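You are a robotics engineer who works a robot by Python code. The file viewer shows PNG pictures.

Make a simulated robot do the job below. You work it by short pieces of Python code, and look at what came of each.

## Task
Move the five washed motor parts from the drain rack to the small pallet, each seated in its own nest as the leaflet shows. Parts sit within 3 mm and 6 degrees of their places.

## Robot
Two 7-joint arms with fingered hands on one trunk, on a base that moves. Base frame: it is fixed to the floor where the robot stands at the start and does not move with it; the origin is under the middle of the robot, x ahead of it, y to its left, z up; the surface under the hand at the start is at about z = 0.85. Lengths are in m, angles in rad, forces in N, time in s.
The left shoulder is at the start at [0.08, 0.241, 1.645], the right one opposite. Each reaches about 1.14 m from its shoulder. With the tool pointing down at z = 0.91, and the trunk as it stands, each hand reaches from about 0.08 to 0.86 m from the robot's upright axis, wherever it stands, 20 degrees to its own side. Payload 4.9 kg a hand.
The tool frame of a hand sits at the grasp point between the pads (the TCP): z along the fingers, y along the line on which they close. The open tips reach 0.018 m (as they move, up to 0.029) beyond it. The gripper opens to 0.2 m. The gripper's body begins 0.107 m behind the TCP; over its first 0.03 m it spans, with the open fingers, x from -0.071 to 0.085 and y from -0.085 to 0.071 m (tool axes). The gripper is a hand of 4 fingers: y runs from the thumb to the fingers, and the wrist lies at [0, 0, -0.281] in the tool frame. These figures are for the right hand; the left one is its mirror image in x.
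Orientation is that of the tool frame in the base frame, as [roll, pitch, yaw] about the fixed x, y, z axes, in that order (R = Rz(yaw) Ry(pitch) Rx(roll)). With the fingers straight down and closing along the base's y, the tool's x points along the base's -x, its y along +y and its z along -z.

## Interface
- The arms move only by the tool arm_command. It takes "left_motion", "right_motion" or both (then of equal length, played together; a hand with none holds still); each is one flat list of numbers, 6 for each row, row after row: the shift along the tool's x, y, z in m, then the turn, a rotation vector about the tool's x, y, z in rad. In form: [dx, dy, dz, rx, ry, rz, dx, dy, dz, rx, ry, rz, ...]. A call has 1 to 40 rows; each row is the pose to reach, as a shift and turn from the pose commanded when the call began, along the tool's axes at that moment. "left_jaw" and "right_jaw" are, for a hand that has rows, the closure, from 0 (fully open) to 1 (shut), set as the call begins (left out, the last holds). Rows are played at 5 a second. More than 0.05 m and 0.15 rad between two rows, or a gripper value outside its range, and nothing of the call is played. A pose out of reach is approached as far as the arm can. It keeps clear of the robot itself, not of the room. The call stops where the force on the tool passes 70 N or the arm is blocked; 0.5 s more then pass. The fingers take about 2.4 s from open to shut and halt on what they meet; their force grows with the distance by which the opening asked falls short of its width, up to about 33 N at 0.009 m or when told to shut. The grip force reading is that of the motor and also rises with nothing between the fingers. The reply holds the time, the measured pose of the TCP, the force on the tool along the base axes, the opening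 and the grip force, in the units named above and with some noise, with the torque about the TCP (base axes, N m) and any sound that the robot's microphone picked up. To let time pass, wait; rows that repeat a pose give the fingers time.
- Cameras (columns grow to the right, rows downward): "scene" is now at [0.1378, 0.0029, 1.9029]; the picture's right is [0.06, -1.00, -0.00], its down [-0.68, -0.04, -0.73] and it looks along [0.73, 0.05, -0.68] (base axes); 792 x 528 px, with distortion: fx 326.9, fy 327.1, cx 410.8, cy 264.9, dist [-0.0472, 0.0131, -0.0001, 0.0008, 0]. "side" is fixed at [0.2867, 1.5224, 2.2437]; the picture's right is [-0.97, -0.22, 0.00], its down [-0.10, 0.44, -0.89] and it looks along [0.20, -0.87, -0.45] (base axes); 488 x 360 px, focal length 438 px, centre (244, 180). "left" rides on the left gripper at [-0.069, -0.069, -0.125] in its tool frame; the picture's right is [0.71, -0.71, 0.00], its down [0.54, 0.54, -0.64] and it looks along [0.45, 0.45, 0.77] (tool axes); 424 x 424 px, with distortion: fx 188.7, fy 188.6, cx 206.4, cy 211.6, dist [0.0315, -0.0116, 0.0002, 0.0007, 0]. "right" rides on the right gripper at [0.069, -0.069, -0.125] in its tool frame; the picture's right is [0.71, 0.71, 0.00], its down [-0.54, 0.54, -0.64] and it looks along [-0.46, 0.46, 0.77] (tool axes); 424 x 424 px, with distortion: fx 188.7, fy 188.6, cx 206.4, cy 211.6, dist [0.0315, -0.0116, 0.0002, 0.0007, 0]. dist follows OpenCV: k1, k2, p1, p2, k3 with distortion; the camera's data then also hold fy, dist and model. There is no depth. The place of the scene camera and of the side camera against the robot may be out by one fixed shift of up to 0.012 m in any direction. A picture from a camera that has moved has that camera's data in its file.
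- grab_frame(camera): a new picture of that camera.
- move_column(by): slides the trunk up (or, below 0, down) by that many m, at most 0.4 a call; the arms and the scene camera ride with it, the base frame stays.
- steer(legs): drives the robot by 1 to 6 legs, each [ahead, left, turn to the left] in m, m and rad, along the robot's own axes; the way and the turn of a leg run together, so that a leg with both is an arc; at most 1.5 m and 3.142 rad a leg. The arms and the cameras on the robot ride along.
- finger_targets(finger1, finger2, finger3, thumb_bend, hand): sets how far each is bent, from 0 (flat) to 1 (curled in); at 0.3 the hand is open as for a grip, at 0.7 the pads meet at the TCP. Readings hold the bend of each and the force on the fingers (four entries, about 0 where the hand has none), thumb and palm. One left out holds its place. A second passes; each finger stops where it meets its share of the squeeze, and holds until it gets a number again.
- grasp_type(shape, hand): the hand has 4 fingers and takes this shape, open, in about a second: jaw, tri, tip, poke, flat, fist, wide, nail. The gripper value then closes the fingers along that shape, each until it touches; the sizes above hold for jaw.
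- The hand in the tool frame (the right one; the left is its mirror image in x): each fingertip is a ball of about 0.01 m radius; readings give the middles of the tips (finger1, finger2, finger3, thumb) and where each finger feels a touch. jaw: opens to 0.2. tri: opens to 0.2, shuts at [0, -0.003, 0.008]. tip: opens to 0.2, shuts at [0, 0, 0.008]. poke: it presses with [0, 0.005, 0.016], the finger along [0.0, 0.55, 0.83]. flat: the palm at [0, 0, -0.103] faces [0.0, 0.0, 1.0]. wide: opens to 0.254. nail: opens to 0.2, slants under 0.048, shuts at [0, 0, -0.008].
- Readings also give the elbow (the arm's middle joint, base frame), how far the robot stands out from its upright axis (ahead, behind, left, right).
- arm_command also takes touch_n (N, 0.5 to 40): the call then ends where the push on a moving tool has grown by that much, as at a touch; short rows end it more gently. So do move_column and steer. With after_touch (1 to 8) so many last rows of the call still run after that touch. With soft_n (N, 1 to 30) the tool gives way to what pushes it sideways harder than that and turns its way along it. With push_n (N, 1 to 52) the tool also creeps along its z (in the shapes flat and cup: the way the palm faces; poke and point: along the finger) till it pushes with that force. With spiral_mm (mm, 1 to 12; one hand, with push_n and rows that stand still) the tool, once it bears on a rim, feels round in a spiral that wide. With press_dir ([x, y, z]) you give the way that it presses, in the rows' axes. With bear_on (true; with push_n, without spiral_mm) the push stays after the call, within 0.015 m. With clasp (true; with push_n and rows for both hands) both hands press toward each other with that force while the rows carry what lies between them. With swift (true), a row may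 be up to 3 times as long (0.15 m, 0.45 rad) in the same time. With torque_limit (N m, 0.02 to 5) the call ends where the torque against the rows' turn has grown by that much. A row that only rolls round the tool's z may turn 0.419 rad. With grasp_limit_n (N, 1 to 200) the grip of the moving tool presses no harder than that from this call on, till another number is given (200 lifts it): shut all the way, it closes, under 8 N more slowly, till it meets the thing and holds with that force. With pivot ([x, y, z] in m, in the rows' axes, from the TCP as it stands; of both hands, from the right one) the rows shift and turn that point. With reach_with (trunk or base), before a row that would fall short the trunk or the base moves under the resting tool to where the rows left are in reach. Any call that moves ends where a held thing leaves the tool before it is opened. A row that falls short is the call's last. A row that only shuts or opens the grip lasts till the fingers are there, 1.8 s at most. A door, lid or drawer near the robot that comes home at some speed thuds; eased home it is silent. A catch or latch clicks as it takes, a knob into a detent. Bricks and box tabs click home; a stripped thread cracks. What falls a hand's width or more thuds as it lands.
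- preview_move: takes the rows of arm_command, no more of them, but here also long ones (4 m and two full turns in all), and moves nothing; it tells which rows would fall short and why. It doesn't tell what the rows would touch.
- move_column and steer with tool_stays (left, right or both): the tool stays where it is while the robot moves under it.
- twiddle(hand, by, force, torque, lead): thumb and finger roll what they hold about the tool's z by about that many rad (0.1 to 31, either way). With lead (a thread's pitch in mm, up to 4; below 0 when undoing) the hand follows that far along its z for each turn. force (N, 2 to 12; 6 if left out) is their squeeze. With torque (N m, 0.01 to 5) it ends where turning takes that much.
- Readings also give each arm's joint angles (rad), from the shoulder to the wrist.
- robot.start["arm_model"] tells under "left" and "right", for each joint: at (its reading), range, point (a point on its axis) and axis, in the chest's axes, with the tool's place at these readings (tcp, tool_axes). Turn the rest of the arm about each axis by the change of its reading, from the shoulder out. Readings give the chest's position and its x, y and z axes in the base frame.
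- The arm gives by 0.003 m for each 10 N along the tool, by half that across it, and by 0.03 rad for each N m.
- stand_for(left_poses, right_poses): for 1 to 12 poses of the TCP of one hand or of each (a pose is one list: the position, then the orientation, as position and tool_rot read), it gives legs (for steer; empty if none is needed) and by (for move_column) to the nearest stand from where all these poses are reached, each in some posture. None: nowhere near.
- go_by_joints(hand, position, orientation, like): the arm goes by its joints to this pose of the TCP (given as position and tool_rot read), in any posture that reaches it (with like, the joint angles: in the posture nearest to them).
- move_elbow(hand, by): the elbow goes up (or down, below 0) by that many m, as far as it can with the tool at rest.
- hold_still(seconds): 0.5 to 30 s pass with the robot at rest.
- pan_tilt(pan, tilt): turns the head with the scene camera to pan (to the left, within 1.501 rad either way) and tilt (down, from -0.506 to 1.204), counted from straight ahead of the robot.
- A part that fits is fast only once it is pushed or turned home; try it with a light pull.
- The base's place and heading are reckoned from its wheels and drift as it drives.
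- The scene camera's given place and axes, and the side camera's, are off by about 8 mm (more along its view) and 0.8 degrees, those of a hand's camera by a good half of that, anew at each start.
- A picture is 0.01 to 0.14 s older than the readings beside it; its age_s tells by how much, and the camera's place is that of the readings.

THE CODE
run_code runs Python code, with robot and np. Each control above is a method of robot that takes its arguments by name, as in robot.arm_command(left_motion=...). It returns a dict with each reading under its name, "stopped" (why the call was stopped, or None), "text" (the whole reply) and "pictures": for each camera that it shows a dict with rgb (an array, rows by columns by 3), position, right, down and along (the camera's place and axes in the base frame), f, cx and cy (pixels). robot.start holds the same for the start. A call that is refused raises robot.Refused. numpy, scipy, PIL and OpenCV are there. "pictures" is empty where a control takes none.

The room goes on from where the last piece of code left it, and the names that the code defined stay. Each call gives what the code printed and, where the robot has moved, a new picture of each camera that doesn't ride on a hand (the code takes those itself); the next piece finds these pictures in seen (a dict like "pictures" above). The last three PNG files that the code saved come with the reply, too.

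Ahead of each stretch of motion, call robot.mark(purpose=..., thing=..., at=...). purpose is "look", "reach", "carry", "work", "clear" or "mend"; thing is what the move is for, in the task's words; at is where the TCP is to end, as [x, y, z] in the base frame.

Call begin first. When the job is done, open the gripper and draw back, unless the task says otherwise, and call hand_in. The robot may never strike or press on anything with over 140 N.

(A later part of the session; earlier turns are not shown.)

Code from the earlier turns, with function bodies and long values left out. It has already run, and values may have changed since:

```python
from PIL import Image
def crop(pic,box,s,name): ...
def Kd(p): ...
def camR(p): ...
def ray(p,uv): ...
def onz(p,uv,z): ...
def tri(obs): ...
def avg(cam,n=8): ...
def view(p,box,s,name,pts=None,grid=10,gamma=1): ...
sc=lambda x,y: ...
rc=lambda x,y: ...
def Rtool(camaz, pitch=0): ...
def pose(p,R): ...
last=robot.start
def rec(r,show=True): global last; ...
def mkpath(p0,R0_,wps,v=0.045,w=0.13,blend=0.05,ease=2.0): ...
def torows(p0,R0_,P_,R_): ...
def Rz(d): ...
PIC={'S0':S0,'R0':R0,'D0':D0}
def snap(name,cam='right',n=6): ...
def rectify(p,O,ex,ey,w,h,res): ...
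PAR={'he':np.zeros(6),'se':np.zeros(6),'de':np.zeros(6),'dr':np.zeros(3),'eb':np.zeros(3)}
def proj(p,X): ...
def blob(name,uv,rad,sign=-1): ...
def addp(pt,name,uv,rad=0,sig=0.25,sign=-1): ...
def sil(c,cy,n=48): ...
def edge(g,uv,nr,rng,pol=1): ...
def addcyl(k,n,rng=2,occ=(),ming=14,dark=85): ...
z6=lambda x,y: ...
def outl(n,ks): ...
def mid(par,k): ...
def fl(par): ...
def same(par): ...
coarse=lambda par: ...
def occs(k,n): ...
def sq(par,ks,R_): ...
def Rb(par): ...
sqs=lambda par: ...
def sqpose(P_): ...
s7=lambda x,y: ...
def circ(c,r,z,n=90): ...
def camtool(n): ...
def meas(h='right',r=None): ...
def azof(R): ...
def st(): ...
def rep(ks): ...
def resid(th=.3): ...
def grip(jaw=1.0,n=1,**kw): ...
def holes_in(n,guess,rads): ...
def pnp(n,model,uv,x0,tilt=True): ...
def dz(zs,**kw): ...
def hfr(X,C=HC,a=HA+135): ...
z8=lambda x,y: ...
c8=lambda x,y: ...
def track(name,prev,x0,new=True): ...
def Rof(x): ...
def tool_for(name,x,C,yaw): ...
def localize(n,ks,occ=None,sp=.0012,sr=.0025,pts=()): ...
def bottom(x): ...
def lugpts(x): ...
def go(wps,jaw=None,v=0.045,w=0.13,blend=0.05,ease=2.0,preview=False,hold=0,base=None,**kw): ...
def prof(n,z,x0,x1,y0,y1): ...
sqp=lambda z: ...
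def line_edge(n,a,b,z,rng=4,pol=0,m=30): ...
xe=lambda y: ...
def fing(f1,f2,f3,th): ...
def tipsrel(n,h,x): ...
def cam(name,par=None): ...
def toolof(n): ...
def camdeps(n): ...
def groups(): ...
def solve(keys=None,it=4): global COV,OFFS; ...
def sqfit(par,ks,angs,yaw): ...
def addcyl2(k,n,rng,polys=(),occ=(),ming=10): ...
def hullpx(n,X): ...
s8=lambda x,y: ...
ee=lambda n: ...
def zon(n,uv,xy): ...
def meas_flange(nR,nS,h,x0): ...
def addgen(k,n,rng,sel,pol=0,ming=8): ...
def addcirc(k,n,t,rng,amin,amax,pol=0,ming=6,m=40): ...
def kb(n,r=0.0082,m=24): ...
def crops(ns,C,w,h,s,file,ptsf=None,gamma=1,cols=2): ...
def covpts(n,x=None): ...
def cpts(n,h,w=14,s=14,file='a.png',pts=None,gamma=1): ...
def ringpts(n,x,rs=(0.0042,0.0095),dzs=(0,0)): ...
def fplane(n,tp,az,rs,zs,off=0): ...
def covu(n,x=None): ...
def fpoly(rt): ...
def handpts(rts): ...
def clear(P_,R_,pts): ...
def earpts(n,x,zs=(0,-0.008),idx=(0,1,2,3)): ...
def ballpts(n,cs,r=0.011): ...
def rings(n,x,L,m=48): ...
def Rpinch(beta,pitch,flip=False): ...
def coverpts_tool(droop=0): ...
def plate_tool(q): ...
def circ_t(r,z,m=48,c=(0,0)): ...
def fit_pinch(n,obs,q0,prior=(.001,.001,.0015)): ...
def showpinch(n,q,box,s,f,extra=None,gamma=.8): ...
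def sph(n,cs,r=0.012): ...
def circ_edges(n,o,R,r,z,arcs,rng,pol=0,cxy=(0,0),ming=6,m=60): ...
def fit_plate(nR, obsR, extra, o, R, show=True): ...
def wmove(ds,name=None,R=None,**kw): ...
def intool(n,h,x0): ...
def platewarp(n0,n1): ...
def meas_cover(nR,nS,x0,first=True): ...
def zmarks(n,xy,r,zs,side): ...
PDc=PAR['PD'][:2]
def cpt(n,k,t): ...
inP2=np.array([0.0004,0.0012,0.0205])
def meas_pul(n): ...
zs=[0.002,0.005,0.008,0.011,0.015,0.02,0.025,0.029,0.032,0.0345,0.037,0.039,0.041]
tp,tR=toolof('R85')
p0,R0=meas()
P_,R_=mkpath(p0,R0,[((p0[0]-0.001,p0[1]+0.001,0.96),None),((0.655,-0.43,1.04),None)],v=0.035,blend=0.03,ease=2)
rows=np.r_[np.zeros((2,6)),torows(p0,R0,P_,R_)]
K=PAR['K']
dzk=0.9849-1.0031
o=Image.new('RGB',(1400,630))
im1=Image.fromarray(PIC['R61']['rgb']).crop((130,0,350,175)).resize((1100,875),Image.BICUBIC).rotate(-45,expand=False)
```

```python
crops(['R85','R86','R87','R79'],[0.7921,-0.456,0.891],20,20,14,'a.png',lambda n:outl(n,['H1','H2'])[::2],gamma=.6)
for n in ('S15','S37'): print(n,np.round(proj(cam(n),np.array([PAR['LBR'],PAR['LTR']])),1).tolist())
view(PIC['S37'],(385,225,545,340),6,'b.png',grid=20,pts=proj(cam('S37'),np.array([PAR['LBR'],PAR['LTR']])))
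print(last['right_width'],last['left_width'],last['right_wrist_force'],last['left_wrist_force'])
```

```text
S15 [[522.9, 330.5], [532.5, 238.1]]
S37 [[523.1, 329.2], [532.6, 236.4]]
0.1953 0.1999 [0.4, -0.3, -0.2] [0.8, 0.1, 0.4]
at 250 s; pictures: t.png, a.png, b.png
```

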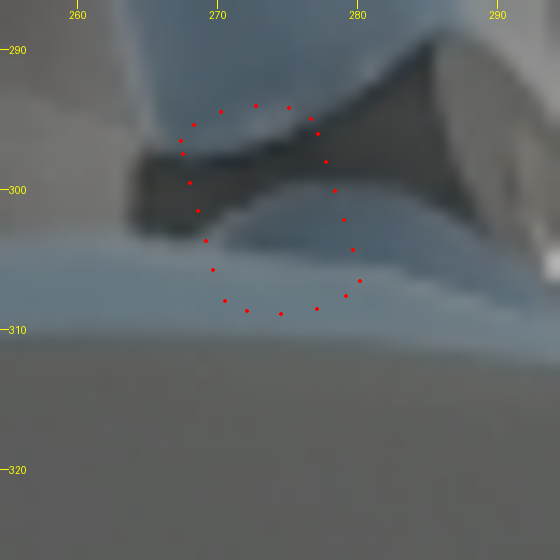

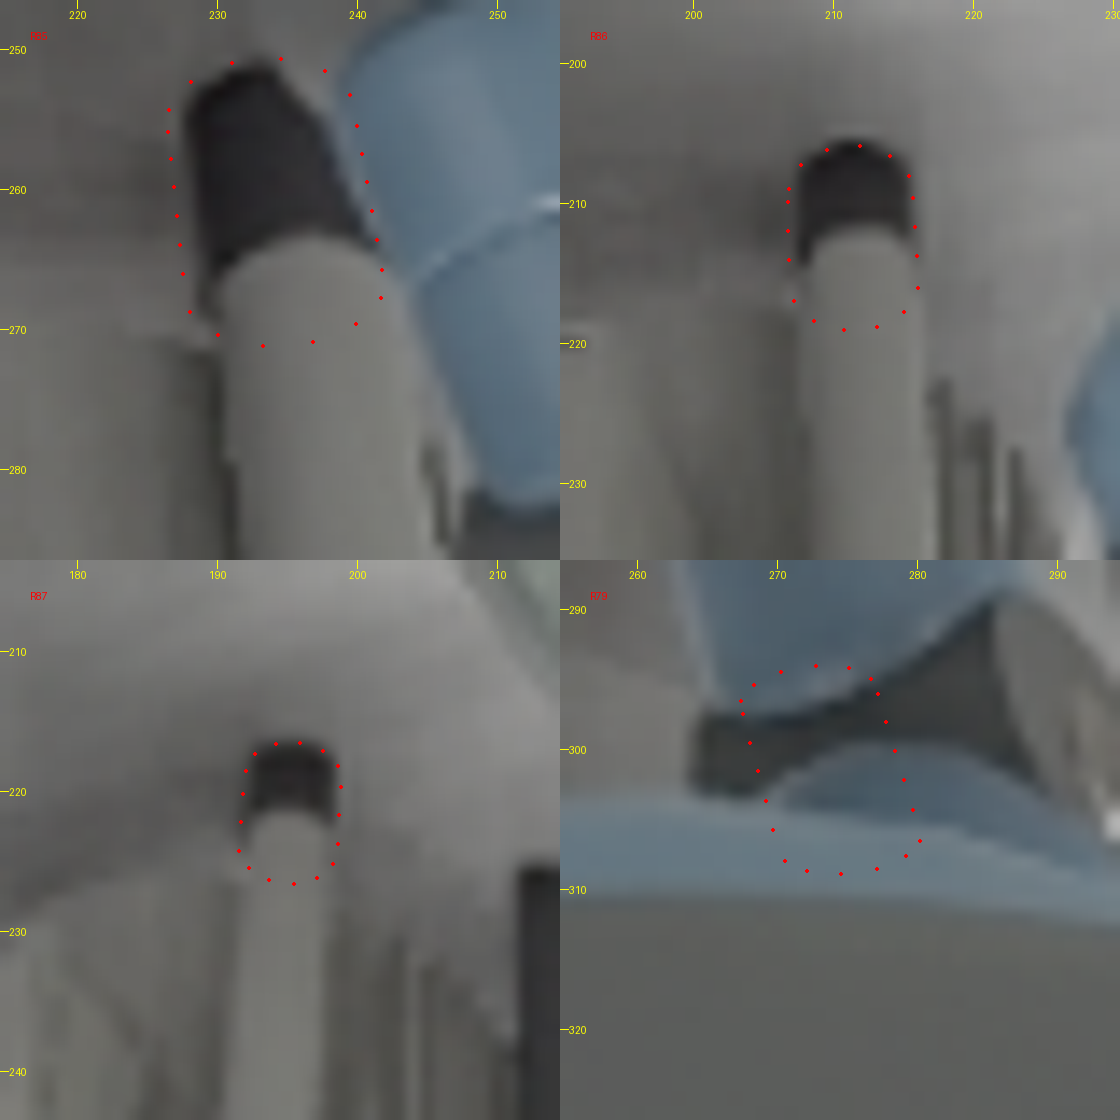

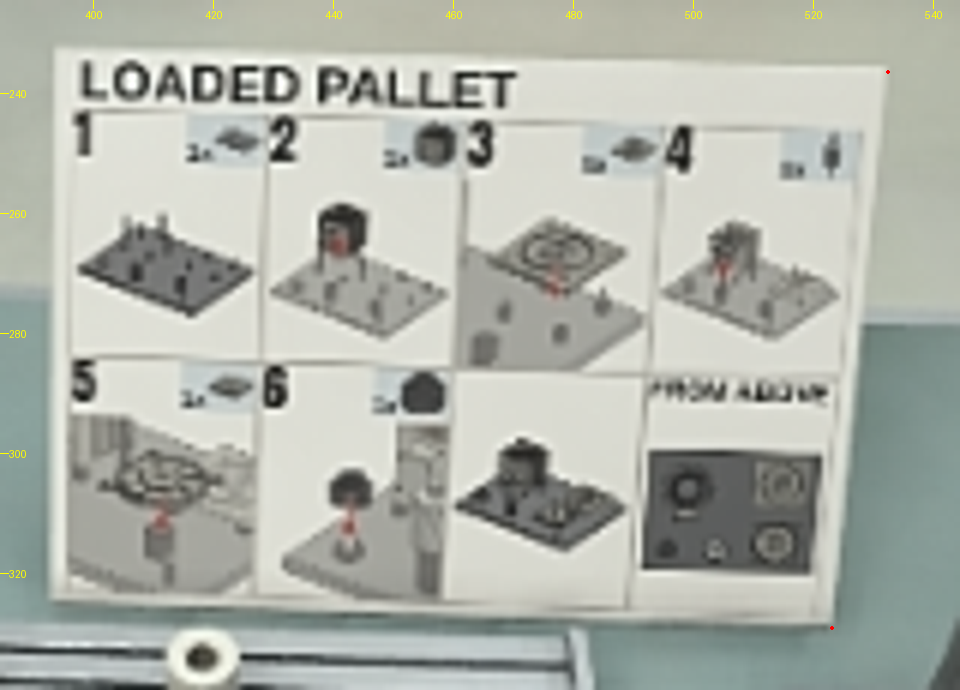

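Request:
hand_in()

```text
Handed in.
```

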